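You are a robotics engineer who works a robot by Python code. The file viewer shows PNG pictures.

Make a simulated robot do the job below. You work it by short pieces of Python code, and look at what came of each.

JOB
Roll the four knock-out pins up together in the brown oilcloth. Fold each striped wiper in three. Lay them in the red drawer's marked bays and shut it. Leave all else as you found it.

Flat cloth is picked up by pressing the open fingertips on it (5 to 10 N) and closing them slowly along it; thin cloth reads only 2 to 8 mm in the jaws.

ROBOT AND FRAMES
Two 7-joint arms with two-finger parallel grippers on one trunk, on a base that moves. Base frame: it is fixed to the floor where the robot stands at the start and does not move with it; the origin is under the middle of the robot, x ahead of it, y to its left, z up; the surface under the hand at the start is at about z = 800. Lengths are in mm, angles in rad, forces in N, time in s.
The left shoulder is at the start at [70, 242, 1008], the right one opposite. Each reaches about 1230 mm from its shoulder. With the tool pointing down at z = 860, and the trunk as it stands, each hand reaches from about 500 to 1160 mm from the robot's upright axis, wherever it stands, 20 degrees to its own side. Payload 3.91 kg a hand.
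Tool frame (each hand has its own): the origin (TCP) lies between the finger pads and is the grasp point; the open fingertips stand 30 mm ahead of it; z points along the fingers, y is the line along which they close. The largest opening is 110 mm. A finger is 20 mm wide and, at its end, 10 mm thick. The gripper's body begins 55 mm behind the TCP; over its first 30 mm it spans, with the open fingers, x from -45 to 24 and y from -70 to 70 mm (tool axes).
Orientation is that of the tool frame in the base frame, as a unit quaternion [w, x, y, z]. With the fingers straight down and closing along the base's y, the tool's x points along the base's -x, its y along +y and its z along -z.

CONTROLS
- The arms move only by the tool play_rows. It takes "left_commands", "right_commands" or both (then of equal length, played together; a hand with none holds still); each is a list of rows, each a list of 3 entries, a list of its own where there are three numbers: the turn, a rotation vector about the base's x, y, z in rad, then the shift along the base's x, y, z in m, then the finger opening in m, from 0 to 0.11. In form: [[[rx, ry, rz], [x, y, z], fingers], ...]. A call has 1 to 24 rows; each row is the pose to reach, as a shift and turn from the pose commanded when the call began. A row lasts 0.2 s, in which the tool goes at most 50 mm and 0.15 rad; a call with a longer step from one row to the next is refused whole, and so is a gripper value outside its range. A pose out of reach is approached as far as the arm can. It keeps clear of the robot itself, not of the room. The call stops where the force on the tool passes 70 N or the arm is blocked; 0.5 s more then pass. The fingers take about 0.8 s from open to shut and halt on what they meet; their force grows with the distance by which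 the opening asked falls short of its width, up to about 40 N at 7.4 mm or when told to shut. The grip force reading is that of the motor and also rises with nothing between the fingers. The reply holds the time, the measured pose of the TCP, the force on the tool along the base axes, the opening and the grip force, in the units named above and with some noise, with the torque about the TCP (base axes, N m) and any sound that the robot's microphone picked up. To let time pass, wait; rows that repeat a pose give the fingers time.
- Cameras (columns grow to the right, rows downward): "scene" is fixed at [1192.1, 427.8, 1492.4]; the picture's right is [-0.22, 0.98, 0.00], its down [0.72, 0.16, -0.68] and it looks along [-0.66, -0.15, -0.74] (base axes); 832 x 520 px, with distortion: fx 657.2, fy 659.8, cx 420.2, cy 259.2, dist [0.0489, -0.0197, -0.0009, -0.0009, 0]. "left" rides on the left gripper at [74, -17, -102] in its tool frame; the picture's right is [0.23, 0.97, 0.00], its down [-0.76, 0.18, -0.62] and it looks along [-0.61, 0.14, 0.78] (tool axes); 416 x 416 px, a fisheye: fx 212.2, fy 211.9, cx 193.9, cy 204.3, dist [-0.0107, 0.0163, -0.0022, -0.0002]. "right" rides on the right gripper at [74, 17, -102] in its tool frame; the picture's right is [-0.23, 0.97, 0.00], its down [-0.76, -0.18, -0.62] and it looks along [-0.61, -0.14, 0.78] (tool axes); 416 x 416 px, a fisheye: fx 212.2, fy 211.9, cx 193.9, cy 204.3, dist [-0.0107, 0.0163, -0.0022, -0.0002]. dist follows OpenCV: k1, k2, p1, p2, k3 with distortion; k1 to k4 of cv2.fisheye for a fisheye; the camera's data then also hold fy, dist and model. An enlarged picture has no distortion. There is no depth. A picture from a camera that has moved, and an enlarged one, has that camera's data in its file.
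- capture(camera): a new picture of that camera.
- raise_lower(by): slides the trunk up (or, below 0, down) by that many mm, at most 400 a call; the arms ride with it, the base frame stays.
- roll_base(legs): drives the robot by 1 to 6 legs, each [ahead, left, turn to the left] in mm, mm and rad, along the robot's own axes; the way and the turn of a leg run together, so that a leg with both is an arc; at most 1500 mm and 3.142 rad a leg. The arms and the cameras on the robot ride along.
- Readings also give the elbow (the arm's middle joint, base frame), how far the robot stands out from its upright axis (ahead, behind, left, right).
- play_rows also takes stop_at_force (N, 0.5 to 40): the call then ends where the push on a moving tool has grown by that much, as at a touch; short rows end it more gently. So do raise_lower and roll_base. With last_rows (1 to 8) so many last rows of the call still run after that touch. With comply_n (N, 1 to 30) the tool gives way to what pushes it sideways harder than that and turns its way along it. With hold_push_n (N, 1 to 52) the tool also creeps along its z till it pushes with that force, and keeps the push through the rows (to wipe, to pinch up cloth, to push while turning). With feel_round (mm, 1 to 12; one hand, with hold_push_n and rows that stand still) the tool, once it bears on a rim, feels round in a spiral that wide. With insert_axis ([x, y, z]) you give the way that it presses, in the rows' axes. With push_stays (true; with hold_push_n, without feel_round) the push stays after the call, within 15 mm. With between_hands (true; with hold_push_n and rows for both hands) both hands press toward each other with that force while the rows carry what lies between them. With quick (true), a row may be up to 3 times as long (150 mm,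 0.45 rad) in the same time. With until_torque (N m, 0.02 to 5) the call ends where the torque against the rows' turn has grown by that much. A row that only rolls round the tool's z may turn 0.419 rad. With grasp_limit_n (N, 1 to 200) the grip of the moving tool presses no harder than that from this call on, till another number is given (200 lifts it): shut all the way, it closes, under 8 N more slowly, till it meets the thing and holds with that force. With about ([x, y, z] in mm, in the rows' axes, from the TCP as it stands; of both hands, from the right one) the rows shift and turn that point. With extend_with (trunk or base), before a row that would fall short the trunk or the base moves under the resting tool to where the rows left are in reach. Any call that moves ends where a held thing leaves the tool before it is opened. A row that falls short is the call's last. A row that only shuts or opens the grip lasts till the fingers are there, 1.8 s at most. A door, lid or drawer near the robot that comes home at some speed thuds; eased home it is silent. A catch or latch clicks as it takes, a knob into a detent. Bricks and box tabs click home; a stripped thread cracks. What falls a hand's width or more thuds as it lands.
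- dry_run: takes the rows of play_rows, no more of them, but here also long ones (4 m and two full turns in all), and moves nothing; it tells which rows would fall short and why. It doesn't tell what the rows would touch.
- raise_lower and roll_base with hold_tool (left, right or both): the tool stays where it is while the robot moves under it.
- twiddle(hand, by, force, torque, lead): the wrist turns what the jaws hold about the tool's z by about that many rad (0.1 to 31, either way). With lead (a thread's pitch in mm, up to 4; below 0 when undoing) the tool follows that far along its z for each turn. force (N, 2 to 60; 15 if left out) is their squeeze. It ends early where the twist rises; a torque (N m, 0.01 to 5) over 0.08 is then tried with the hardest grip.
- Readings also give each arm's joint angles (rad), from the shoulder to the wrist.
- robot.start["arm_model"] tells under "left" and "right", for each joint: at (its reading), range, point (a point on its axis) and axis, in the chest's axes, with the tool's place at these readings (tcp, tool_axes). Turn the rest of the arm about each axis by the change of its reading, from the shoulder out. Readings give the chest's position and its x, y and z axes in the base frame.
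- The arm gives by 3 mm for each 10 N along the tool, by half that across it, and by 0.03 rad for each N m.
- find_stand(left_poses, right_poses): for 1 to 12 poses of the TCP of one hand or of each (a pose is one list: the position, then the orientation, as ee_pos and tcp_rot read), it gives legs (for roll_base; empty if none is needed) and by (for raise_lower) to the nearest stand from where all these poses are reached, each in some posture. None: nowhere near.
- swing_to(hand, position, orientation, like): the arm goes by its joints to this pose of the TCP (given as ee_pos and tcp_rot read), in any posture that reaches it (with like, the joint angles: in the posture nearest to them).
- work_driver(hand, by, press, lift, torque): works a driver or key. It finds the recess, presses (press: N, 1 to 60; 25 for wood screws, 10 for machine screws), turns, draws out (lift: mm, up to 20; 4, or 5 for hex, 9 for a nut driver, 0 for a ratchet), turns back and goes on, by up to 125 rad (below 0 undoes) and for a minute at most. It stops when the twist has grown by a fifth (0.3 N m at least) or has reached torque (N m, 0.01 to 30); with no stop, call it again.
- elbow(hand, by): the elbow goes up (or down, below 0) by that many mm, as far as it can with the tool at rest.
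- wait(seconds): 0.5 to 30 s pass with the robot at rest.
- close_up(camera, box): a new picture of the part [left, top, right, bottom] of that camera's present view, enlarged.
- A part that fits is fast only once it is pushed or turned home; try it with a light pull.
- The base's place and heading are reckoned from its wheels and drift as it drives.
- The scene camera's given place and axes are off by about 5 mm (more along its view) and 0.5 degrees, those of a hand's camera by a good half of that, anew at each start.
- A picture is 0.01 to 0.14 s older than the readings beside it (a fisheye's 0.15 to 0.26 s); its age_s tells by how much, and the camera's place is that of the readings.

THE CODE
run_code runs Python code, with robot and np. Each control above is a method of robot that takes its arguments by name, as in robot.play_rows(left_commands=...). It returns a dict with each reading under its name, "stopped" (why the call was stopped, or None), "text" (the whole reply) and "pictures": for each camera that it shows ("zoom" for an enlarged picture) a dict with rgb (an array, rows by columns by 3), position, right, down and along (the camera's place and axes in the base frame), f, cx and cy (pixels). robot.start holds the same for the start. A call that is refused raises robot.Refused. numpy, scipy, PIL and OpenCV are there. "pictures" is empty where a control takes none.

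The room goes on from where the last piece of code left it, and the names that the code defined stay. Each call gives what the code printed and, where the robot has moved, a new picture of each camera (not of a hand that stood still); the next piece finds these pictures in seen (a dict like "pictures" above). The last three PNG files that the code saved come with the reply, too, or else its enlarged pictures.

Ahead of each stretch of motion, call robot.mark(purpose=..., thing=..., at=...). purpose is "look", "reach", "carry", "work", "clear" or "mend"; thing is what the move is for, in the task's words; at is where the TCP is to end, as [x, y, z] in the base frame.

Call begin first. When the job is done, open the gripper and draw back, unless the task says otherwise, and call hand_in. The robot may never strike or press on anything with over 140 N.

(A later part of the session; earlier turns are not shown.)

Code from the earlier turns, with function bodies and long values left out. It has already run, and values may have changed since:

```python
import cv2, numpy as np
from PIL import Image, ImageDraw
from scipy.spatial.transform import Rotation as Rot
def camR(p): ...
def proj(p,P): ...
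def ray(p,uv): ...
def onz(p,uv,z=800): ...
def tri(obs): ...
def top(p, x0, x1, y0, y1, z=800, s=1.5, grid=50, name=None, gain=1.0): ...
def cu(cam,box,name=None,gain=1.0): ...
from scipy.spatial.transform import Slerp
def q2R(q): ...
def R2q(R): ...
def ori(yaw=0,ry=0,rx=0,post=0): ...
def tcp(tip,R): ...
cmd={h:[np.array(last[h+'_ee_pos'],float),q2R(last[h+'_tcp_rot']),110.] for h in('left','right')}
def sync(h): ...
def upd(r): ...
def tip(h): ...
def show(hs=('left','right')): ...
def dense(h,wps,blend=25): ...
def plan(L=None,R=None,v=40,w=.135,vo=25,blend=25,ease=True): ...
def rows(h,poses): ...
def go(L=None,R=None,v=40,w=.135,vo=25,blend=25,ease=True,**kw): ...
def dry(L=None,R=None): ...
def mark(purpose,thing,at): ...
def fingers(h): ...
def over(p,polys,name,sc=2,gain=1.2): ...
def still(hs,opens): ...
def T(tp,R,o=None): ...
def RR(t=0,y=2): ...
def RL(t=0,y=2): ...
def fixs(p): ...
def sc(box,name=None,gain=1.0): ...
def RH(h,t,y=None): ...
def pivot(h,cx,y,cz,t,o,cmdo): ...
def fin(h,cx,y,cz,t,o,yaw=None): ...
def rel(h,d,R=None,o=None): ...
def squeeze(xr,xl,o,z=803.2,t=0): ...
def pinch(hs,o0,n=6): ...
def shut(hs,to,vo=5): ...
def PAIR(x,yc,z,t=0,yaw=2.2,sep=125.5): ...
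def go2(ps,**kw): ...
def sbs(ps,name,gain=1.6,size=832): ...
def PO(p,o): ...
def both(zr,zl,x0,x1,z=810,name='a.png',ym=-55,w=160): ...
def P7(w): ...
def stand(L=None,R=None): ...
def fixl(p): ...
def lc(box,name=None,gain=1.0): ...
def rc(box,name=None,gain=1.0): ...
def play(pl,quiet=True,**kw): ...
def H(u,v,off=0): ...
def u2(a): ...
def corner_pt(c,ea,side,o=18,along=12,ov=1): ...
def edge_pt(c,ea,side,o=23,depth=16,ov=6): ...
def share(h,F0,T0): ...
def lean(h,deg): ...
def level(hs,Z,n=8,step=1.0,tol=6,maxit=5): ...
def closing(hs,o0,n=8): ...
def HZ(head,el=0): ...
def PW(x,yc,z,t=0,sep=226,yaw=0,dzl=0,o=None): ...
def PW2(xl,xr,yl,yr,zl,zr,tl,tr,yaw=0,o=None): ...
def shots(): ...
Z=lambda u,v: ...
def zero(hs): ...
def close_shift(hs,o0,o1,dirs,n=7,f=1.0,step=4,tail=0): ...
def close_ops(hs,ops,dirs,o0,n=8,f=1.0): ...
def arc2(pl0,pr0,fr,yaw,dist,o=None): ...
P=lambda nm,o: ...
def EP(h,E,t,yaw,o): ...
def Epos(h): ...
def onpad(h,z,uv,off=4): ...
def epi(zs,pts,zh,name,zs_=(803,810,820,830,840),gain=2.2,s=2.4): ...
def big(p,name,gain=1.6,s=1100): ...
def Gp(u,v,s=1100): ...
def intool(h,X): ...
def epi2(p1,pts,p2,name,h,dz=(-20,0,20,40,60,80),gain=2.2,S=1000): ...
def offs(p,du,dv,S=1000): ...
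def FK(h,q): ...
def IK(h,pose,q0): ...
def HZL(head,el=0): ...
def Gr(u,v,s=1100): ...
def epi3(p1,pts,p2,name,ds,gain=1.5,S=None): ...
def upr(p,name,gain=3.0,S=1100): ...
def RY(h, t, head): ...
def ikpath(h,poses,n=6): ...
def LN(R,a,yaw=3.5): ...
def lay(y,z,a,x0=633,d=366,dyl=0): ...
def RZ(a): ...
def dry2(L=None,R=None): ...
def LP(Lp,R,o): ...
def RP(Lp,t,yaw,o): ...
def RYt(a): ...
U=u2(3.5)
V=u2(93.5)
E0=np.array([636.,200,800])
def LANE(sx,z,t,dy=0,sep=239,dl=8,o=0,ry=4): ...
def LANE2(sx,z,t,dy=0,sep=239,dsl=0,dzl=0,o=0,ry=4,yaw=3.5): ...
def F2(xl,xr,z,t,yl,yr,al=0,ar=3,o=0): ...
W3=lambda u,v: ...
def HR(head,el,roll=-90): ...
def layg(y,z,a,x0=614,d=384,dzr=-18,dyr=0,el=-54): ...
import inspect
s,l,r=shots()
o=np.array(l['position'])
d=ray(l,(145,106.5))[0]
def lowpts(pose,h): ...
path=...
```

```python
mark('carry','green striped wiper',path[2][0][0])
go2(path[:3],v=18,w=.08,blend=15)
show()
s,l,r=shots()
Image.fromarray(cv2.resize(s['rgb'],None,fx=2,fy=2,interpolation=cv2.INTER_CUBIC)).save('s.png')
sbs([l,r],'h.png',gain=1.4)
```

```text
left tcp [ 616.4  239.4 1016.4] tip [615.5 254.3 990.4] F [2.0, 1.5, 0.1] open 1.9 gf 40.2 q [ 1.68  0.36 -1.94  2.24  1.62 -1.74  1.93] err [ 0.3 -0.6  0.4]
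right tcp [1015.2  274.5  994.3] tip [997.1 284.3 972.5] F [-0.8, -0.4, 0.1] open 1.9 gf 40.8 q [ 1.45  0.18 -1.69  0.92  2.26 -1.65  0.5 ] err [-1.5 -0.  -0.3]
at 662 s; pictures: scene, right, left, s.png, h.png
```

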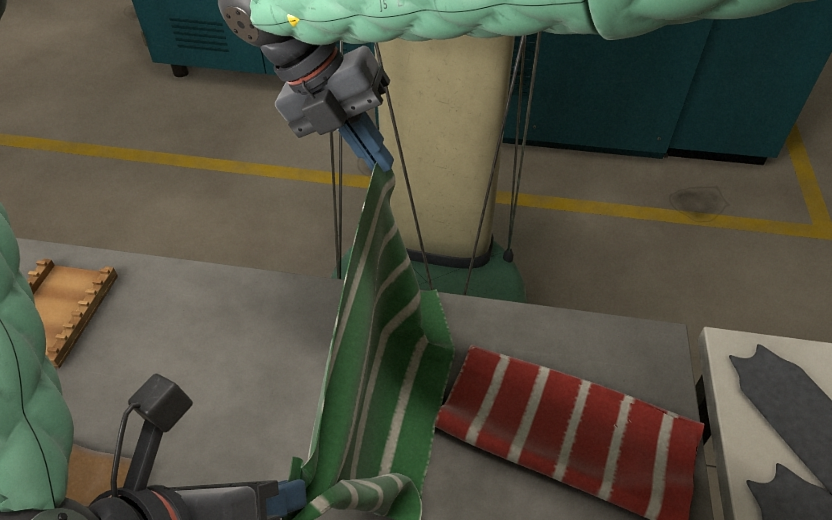

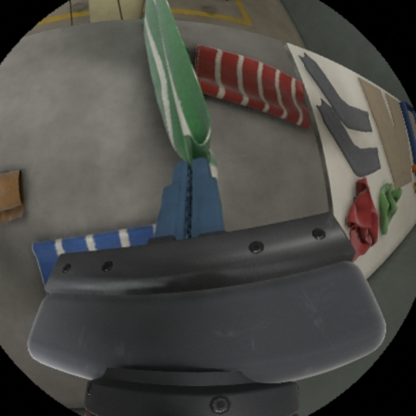

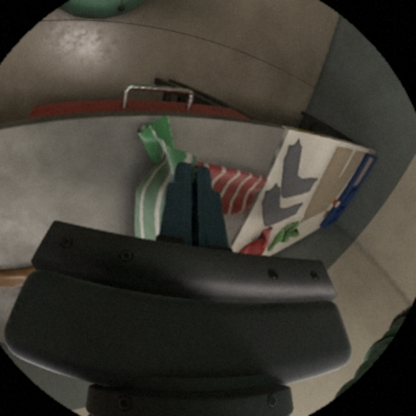

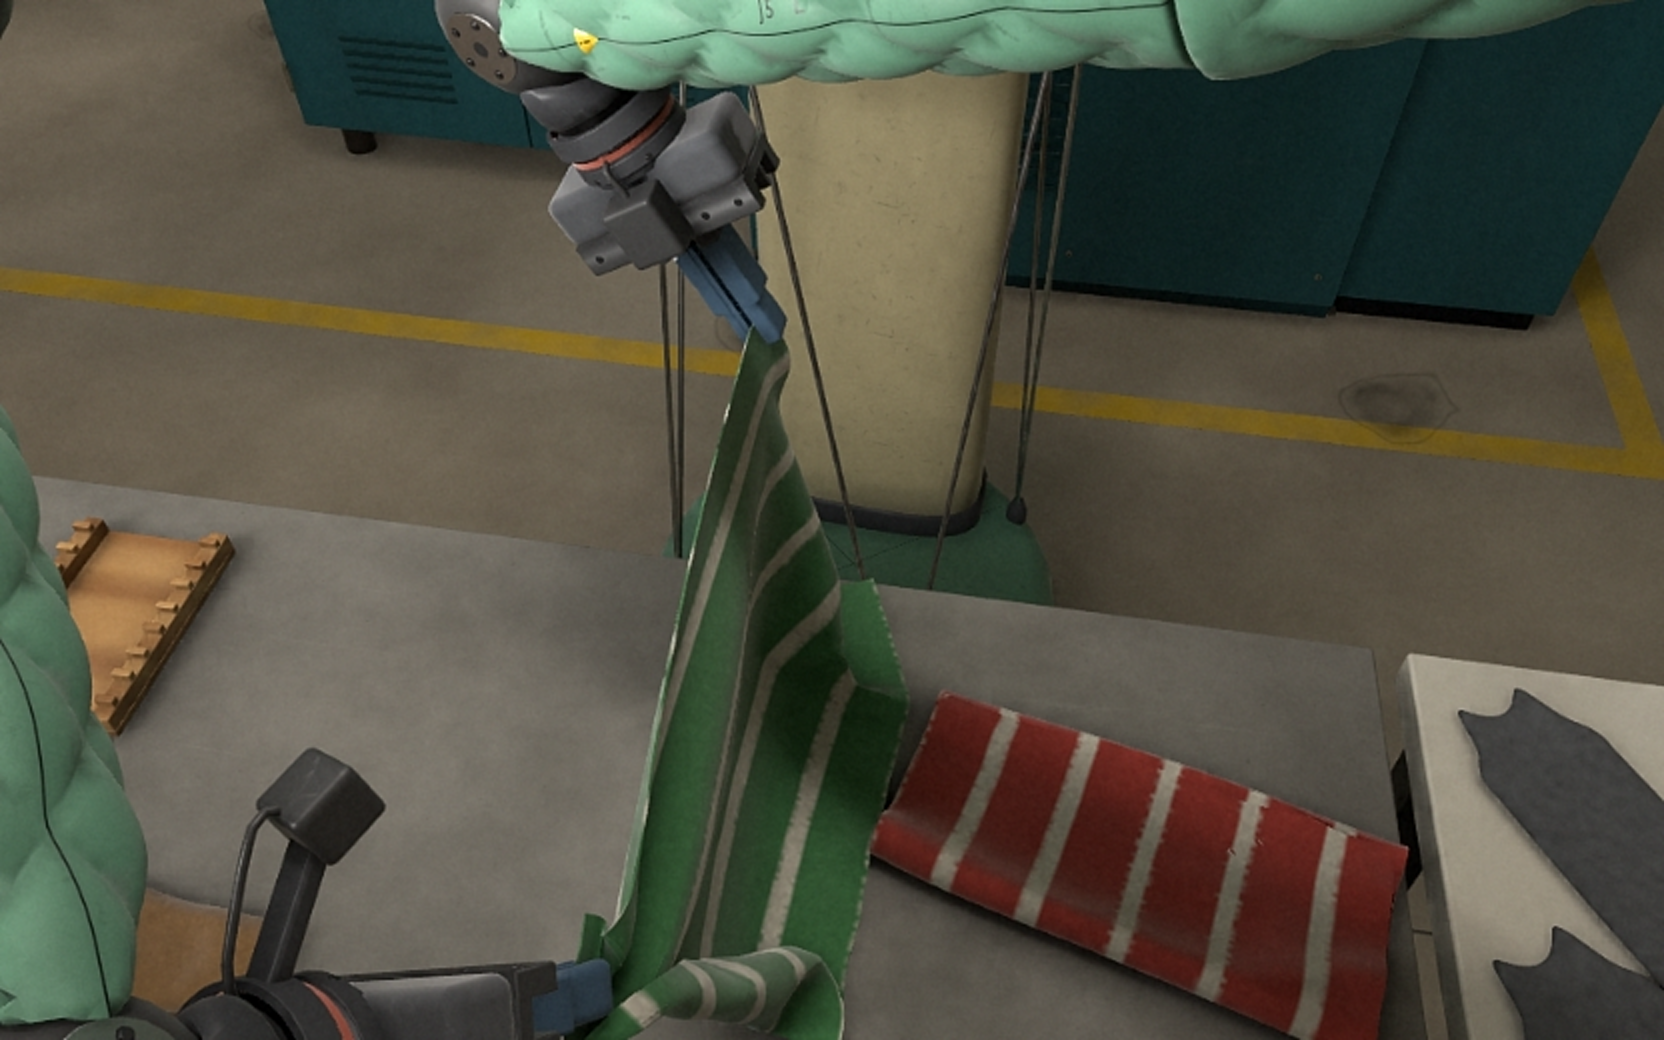

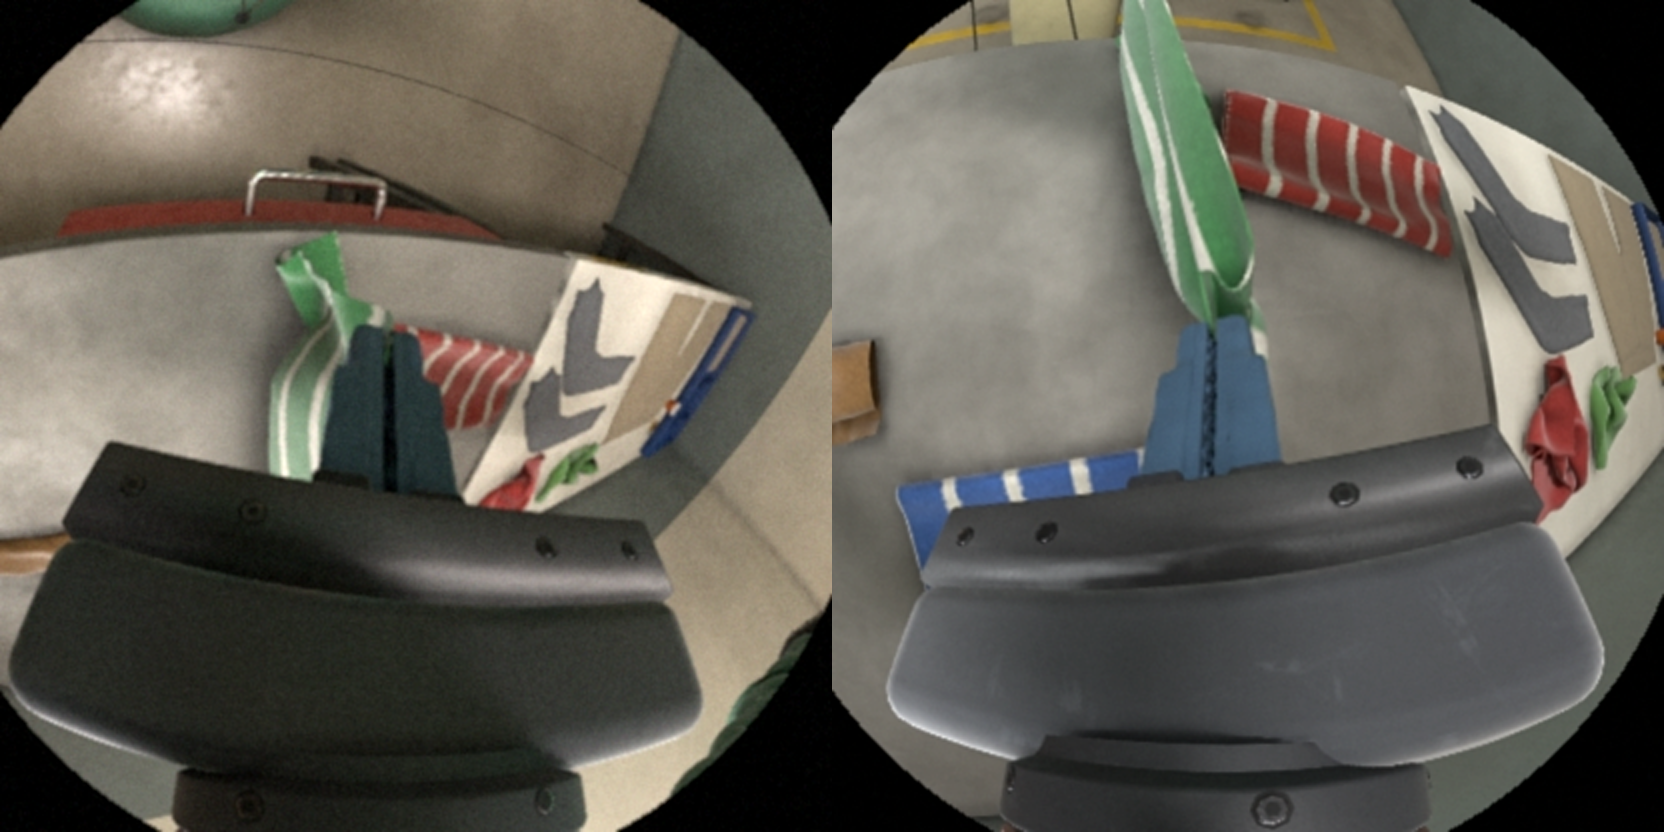

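```python
p2=[layg(165,908,33,x0=609,dyr=14,dzr=-14,d=382),layg(112,862,35,x0=610,dyr=19,dzr=-10,d=380)]
mark('carry','green striped wiper',p2[-1][0][0])
go2(p2,v=18,w=.08,blend=15)
show()
s,l,r=shots()
Image.fromarray(cv2.resize(s['rgb'],None,fx=2,fy=2,interpolation=cv2.INTER_CUBIC)).save('s.png')
sbs([l,r],'h.png',gain=1.4)
top(s,560,1100,-50,450,name='t.png',s=2,gain=1.3);
```

```text
left tcp [624.9  94.3 886. ] tip [623.8 111.5 861.4] F [1.1, 1.0, 0.4] open 1.9 gf 39.7 q [ 1.49  0.03 -2.01  1.88  1.57 -1.74  1.95] err [-0.1 -0.5 -0.6]
right tcp [1020.5  140.7  872. ] tip [1002.2  152.2  851.1] F [-0.1, -0.7, 0.2] open 1.9 gf 39.6 q [ 1.32  0.3  -1.7   0.86  2.22 -1.63  0.25] err [-1.1 -1.9 -0.7]
at 665 s; pictures: scene, right, left, s.png, h.png, t.png
```

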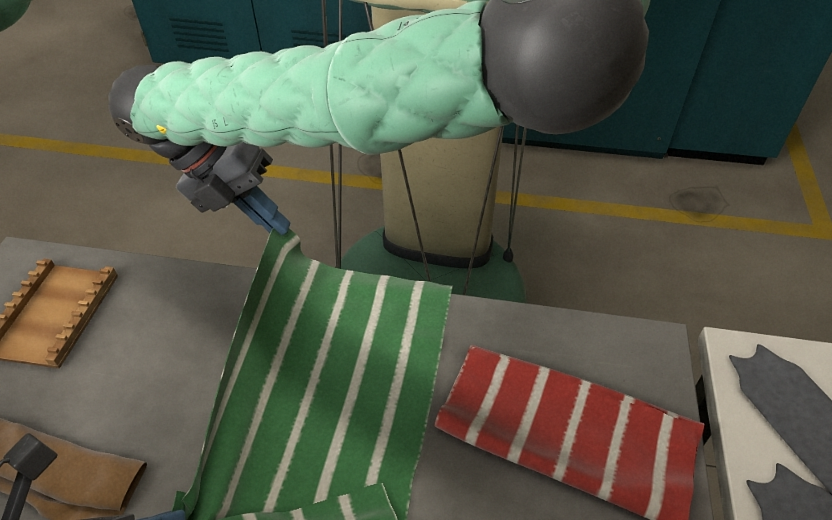

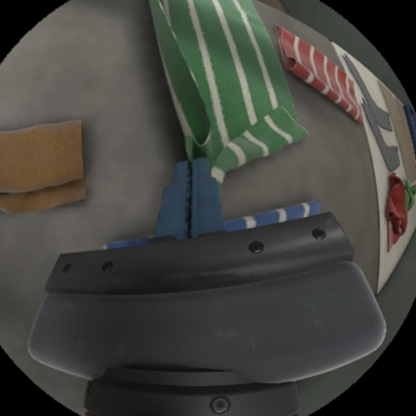

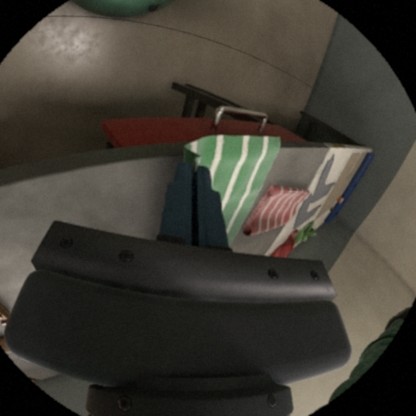

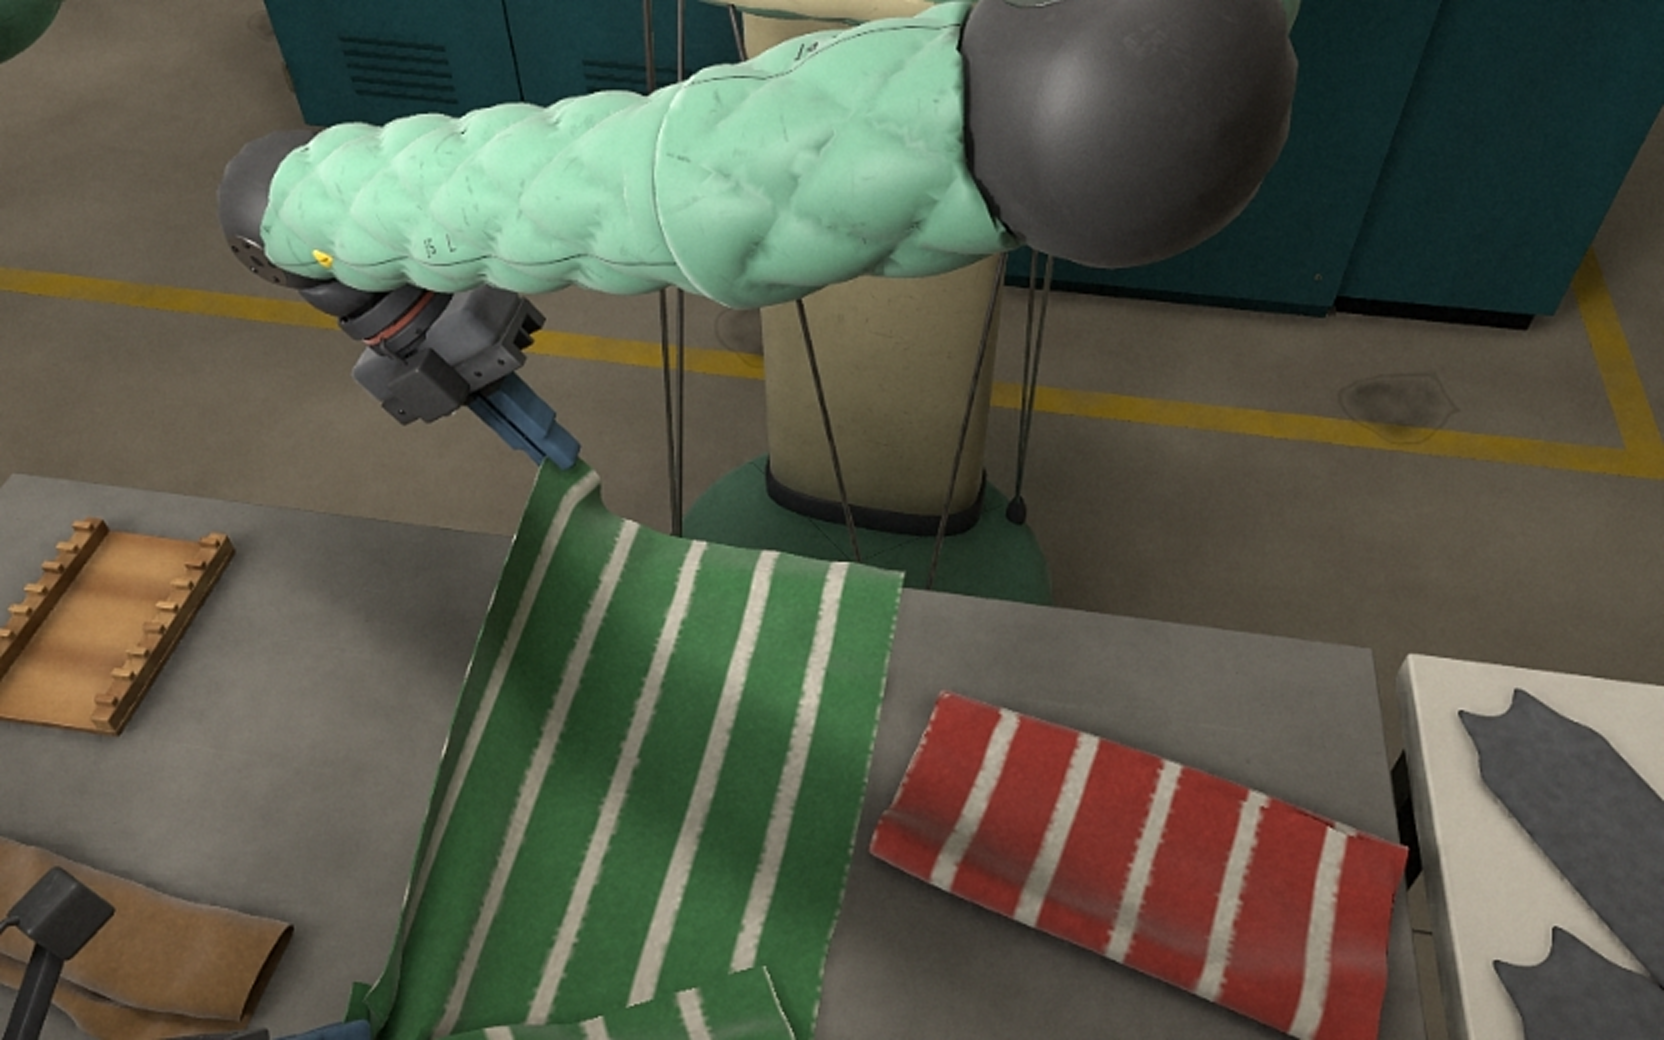

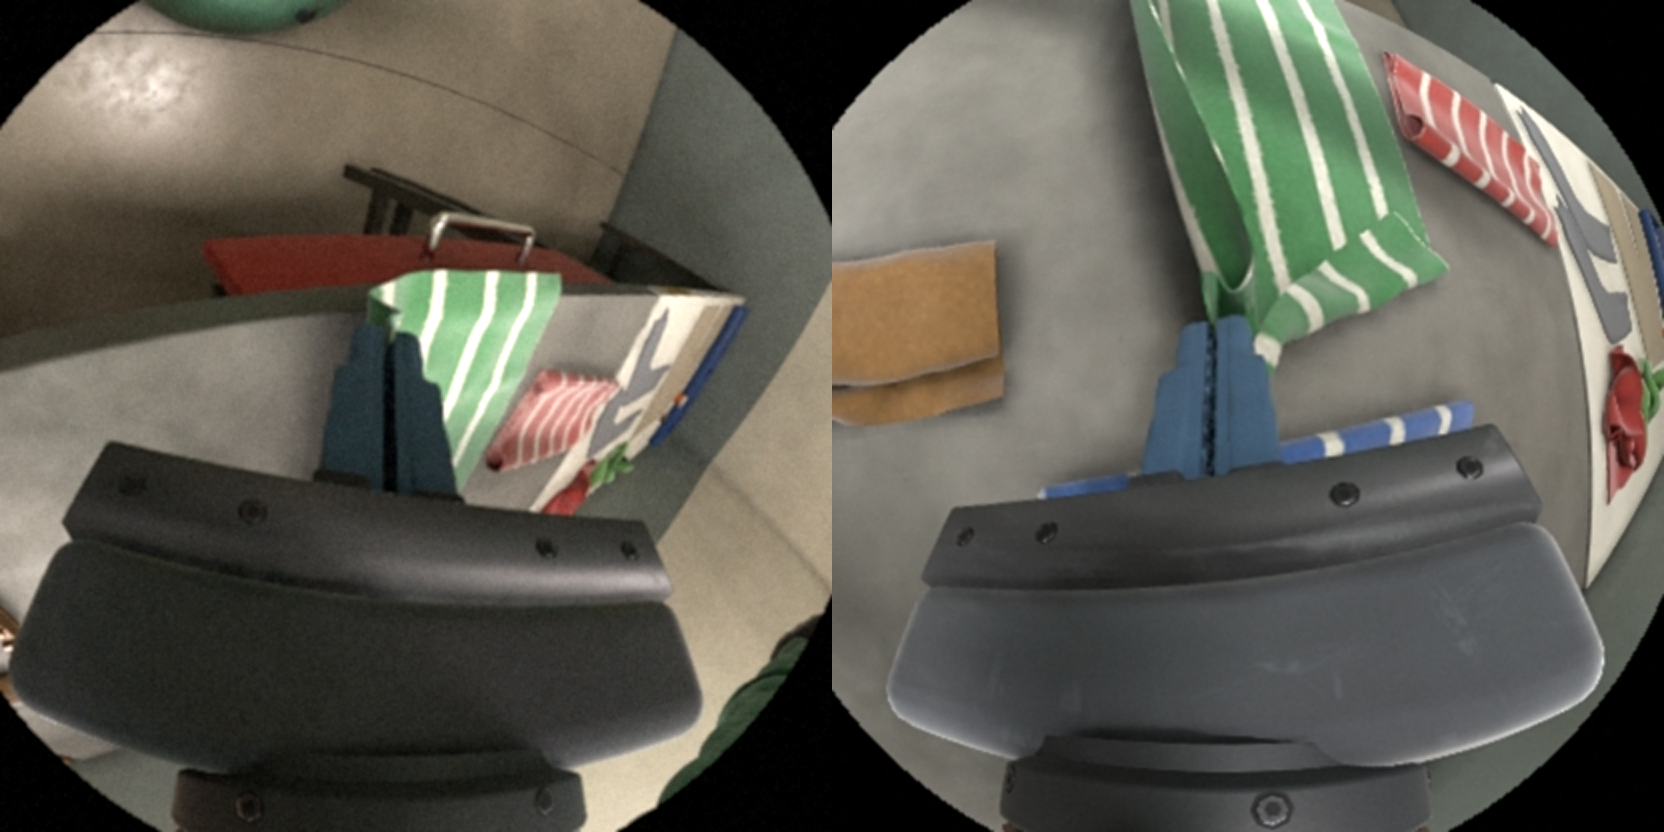

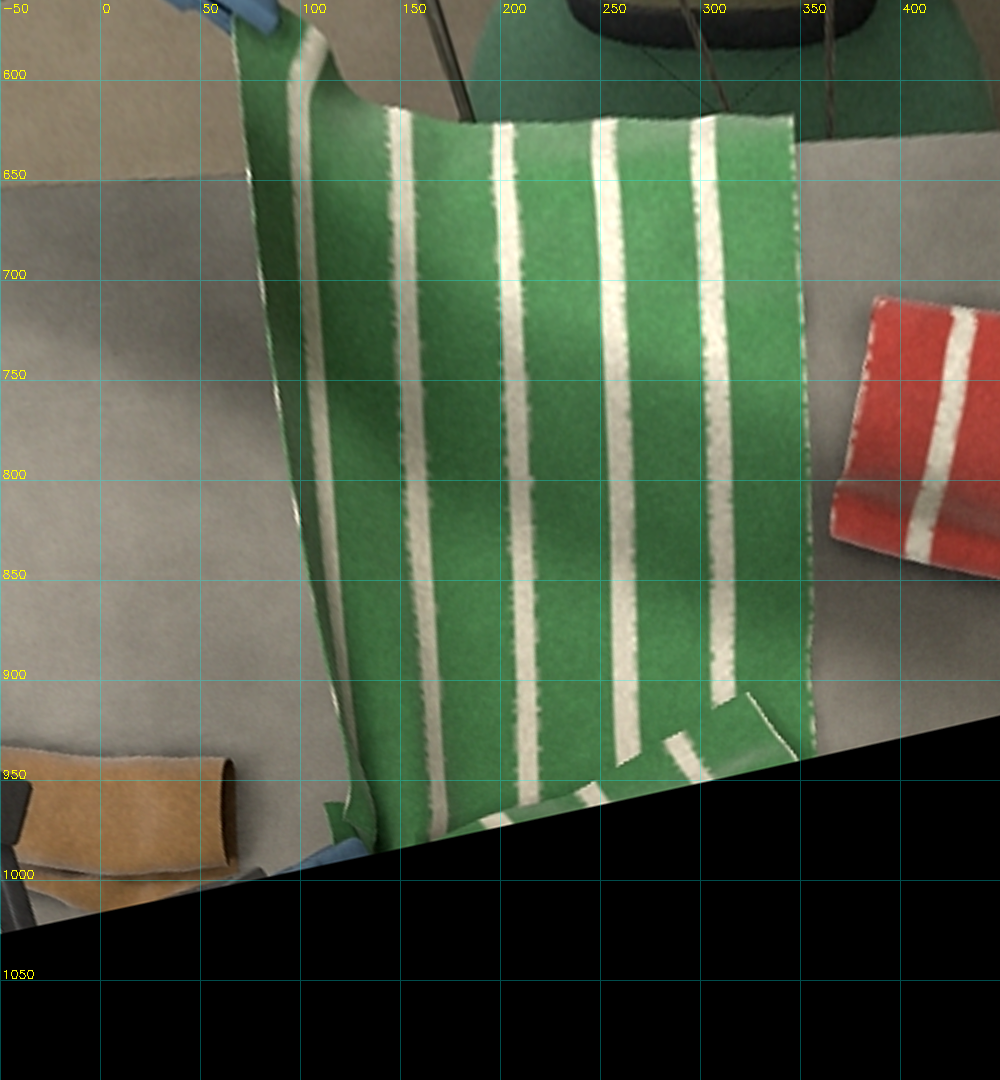

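```python
p3=[layg(96,838,38,x0=616,dyr=16,dzr=-5,d=379),layg(88,820,42,x0=619,dyr=11,dzr=0,d=378)]
print(dry2([p[0] for p in p3],[p[1] for p in p3]))
print(lowpts(p3[-1][0],'left'),lowpts(p3[-1][1],'right'))
mark('carry','green striped wiper',p3[-1][0][0])
go2(p3,v=12,w=.06,blend=10)
show()
s,l,r=shots()
sbs([l,r],'h.png',gain=1.4)
top(s,560,1100,-50,450,name='t.png',s=2,gain=1.3);
rc([110,40,330,260],'b.png',1.3);
```

```text
every row is in reach
[[625.0, 80.0, 813.0], [645.0, 81.0, 813.0], [644.0, 96.0, 827.0]] [[1020.0, 118.0, 809.0], [1103.0, 46.0, 811.0], [1004.0, 110.0, 819.0]]
left tcp [635.3  67.3 842.4] tip [634.1  87.3 820.1] F [0.6, 0.8, 0.0] open 1.9 gf 39.7 q [ 1.45 -0.07 -2.08  1.72  1.59 -1.8   1.91] err [-0.3 -0.7  0.1]
right tcp [1028.7  107.3  838.9] tip [1010.3  120.9  819.5] F [0.6, -0.6, 0.0] open 1.9 gf 39.7 q [ 1.27  0.3  -1.69  0.75  2.27 -1.66  0.09] err [-1.5 -1.  -0.3]
at 668 s; pictures: scene, right, left, h.png, t.png, b.png
```

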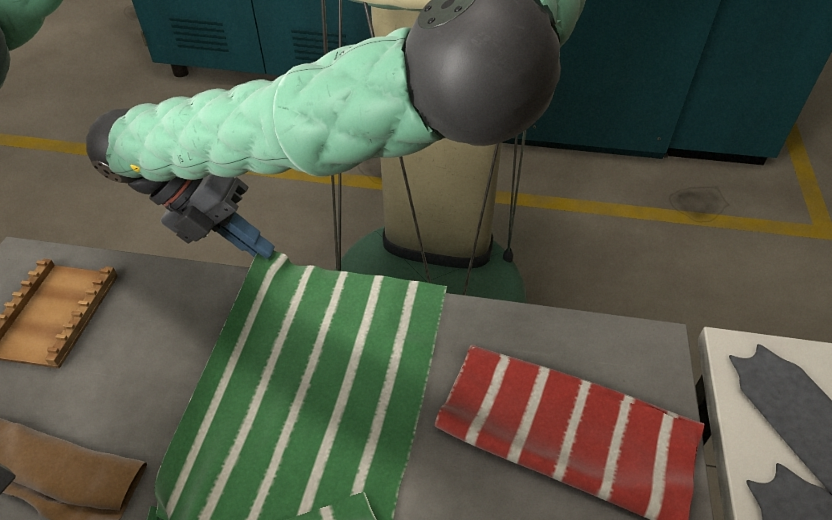

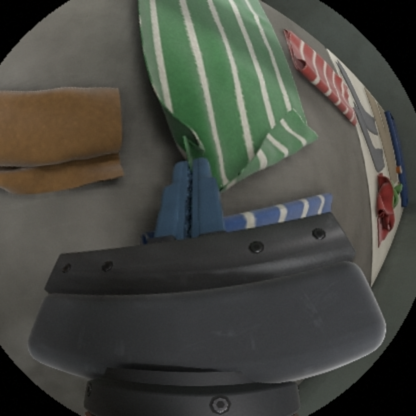

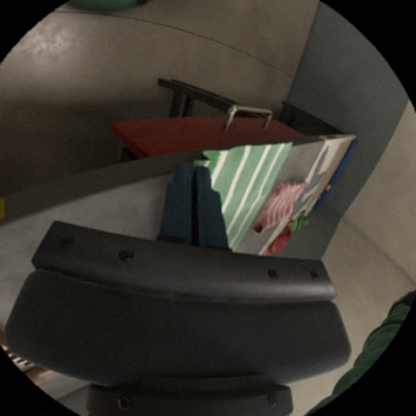

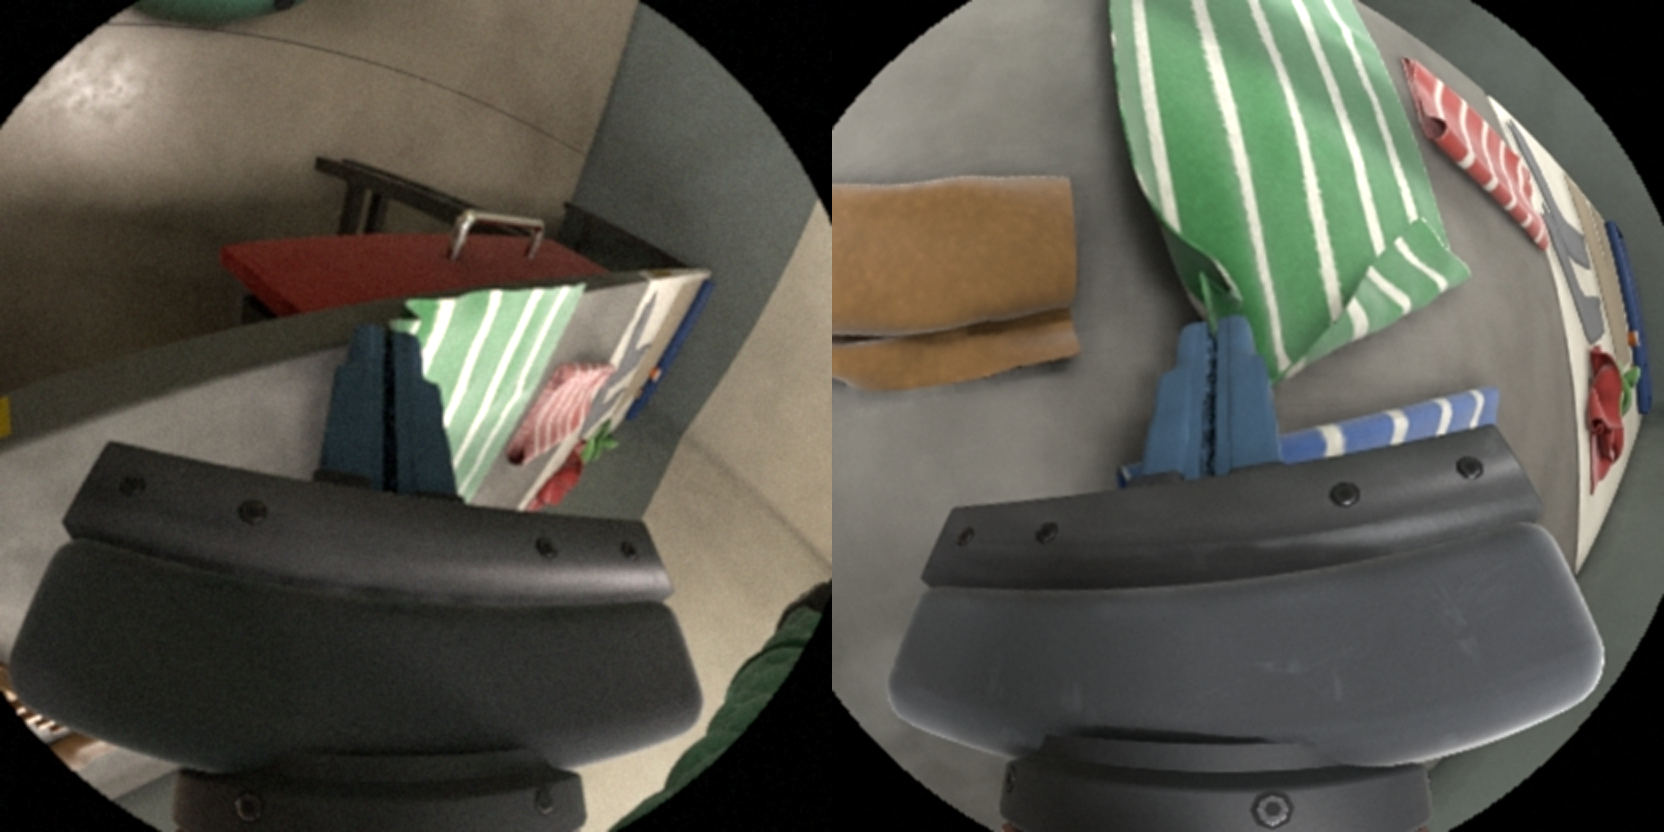

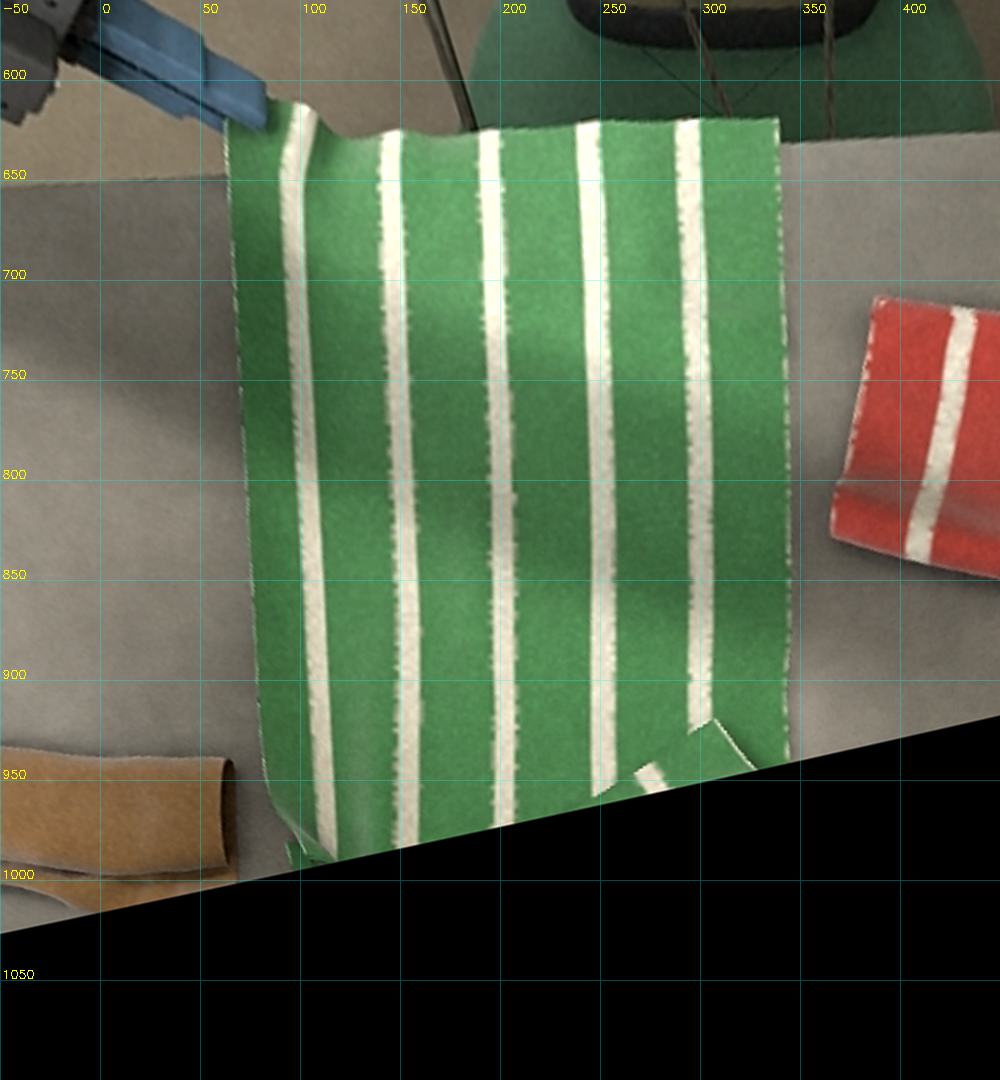

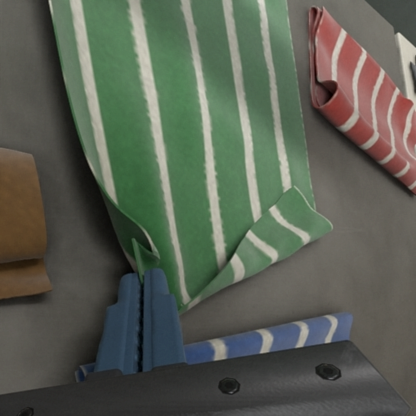

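```python
def back(h,d,o,dz=0):
    p,R,_=cmd[h]; return (p-R.apply([0,0,d])+[0,0,dz],R,o)
L0=back('left',2,12); R0=back('right',2,12)
L1=back('left',32,14); R1=back('right',34,14)
Lf=EP('left',[590,322,845],-68,-2,34); Rf=EP('right',[606,88,845],-68,4,34)
def mid(a,b,f,dp=(0,0,0),o=None): 
    return (a[0]+(b[0]-a[0])*f+np.array(dp,float),Slerp([0,1],Rot.concatenate([a[1],b[1]]))(f),o if o is not None else a[2]+(b[2]-a[2])*f)
Ls=[L0,L1,mid(L1,Lf,.3,(0,0,45)),mid(L1,Lf,.7,(-5,0,35)),Lf]
Rs=[R0,R1,mid(R1,Rf,.2,(0,0,70)),mid(R1,Rf,.6,(0,0,70)),Rf]
print(dry2(Ls,Rs)); ikpath('left',Ls); ikpath('right',Rs)
print(np.degrees((L1[1].inv()*Lf[1]).magnitude()),np.degrees((R1[1].inv()*Rf[1]).magnitude()))
for a,b in zip(Ls,Rs): print(np.round(a[0]),np.round(b[0]),lowpts(a,'left')[0],lowpts(b,'right')[0], np.round(a[0]-a[1].apply([0,0,190])),np.round(b[0]-b[1].apply([0,0,190])))
```

```text
left hand would fall short: row 5 (row 5: joint 3, 6 at its end (1 is at the shoulder); short by 72.0 mm and 0.384 rad; another posture of the arm reaches the last pose; with extend_with the robot looks for a place from which the rows are in reach)
[ 1.44 -0.07 -2.08  1.71  1.59 -1.79  1.89] elbow [ 735.  372. 1220.] err 0.0
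[ 1.46 -0.09 -2.05  1.7   1.62 -1.82  1.89] elbow [ 735.  359. 1230.] err 0.0
[ 1.62 -0.08 -2.19  2.02  1.37 -1.85  1.75] elbow [ 742.  367. 1308.] err 0.0
[ 1.7  -0.19 -2.57  2.34  0.85 -1.86  1.7 ] elbow [ 732.  320. 1341.] err 0.0
[ 1.25  0.53 -2.49  2.4  -0.43 -1.95  0.64] elbow [ 647.  693. 1127.] err 0.0
[ 1.26  0.26 -1.69  0.68  2.28 -1.68  0.07] elbow [ 711. -149. 1137.] err 0.0
[ 1.28  0.23 -1.69  0.59  2.28 -1.74  0.03] elbow [ 717. -135. 1147.] err 0.0
[ 1.45  0.53 -1.77  1.36  1.97 -1.41  0.19] elbow [ 686. -288. 1235.] err 0.0
[ 1.55  0.69 -2.01  2.17  0.91 -1.3   0.61] elbow [ 646. -362. 1278.] err 0.0
[ 1.32  0.45 -2.54  2.39 -0.36 -1.94  0.7 ] elbow [ 679. -263. 1151.] err 0.0
98.1403637418901 139.42726869031887
[636.  67. 844.] [1031.  107.  840.] [625.0, 74.0, 811.0] [1022.0, 113.0, 807.0] [643. -60. 985.] [1149.   20.  962.]
[637.  47. 866.] [1051.   93.  861.] [626.0, 53.0, 832.0] [1041.0, 97.0, 827.0] [ 645.  -80. 1007.] [1168.    5.  982.]
[613. 130. 903.] [955.  91. 927.] [610.0, 141.0, 868.0] [960.0, 88.0, 890.0] [ 542.    3. 1027.] [1029.   49. 1097.]
[575. 240. 883.] [764.  88. 919.] [585.0, 253.0, 847.0] [751.0, 89.0, 882.0] [423. 173. 976.] [ 695.  101. 1096.]
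[556. 323. 840.] [572.  86. 840.] [477.0, 281.0, 796.0] [492.0, 125.0, 796.0] [380. 329. 912.] [396.  73. 912.]
at 668 s; pictures: scene
```

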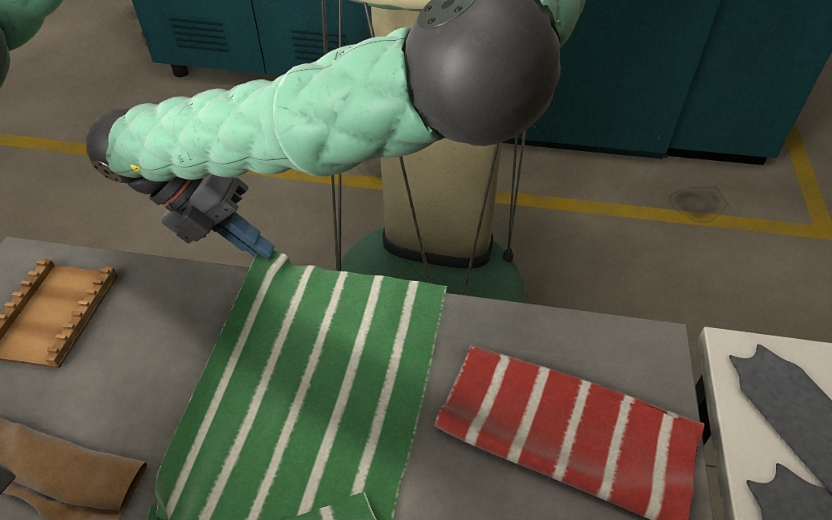

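```python
def sh(p,d): return (p[0]+np.array(d,float),p[1],p[2])
Lg=sh(Lf,[85,0,12]); Rg=sh(Rf,[85,0,12])
Ls=[L0,L1,mid(L1,Lg,.3,(10,0,40)),mid(L1,Lg,.7,(10,0,25)),Lg]
Rs=[R0,R1,mid(R1,Rg,.15,(0,0,60)),mid(R1,Rg,.55,(10,0,60)),Rg]
print(dry2(Ls,Rs))
for a,b in zip(Ls,Rs): print(np.round(a[0]),np.round(b[0]),lowpts(a,'left')[0],lowpts(b,'right')[0], np.round(a[0]-a[1].apply([0,0,190])),np.round(b[0]-b[1].apply([0,0,190])))
```

```text
every row is in reach
[636.  67. 844.] [1031.  107.  840.] [625.0, 74.0, 811.0] [1022.0, 113.0, 807.0] [643. -60. 985.] [1149.   20.  962.]
[637.  47. 866.] [1051.   93.  861.] [626.0, 53.0, 832.0] [1041.0, 97.0, 827.0] [ 645.  -80. 1007.] [1168.    5.  982.]
[648. 130. 902.] [992.  92. 920.] [646.0, 141.0, 867.0] [993.0, 90.0, 883.0] [ 578.    3. 1026.] [1080.   38. 1080.]
[650. 240. 882.] [844.  89. 916.] [659.0, 253.0, 845.0] [829.0, 91.0, 881.0] [498. 173. 974.] [ 795.   99. 1099.]
[641. 323. 852.] [657.  86. 852.] [562.0, 281.0, 808.0] [577.0, 125.0, 808.0] [465. 329. 924.] [481.  73. 924.]
at 668 s; pictures: scene
```

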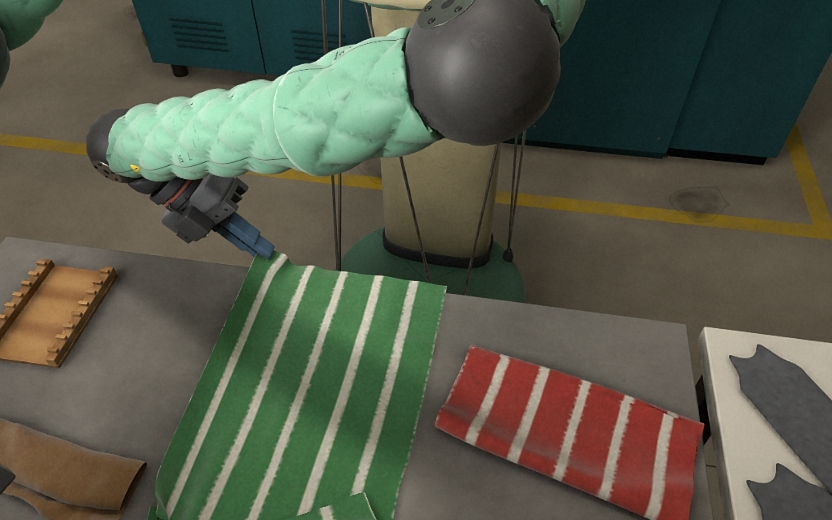

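```python
mark('clear','green striped wiper',L1[0])
go(L=[L0,L1],R=[R0,R1],v=14,vo=5,blend=3)
show()
s,l,r=shots()
sbs([l,r],'h.png',gain=1.4)
top(s,560,1100,-50,450,name='t.png',s=2,gain=1.3);
```

```text
left tcp [637.3  45.7 865.9] tip [636.1  65.7 843.6] F [0.4, 0.8, 0.2] open 12.6 gf 0.0 q [ 1.49 -0.11 -2.07  1.71  1.65 -1.79  1.91] err [ 0.4 -0.9 -0.2]
right tcp [1050.3   92.3  860.7] tip [1031.8  106.   841.4] F [1.3, -0.7, -0.2] open 12.6 gf 0.0 q [ 1.29  0.27 -1.68  0.67  2.28 -1.72  0.06] err [-0.9 -0.4 -0.2]
at 675 s; pictures: scene, right, left, h.png, t.png
```

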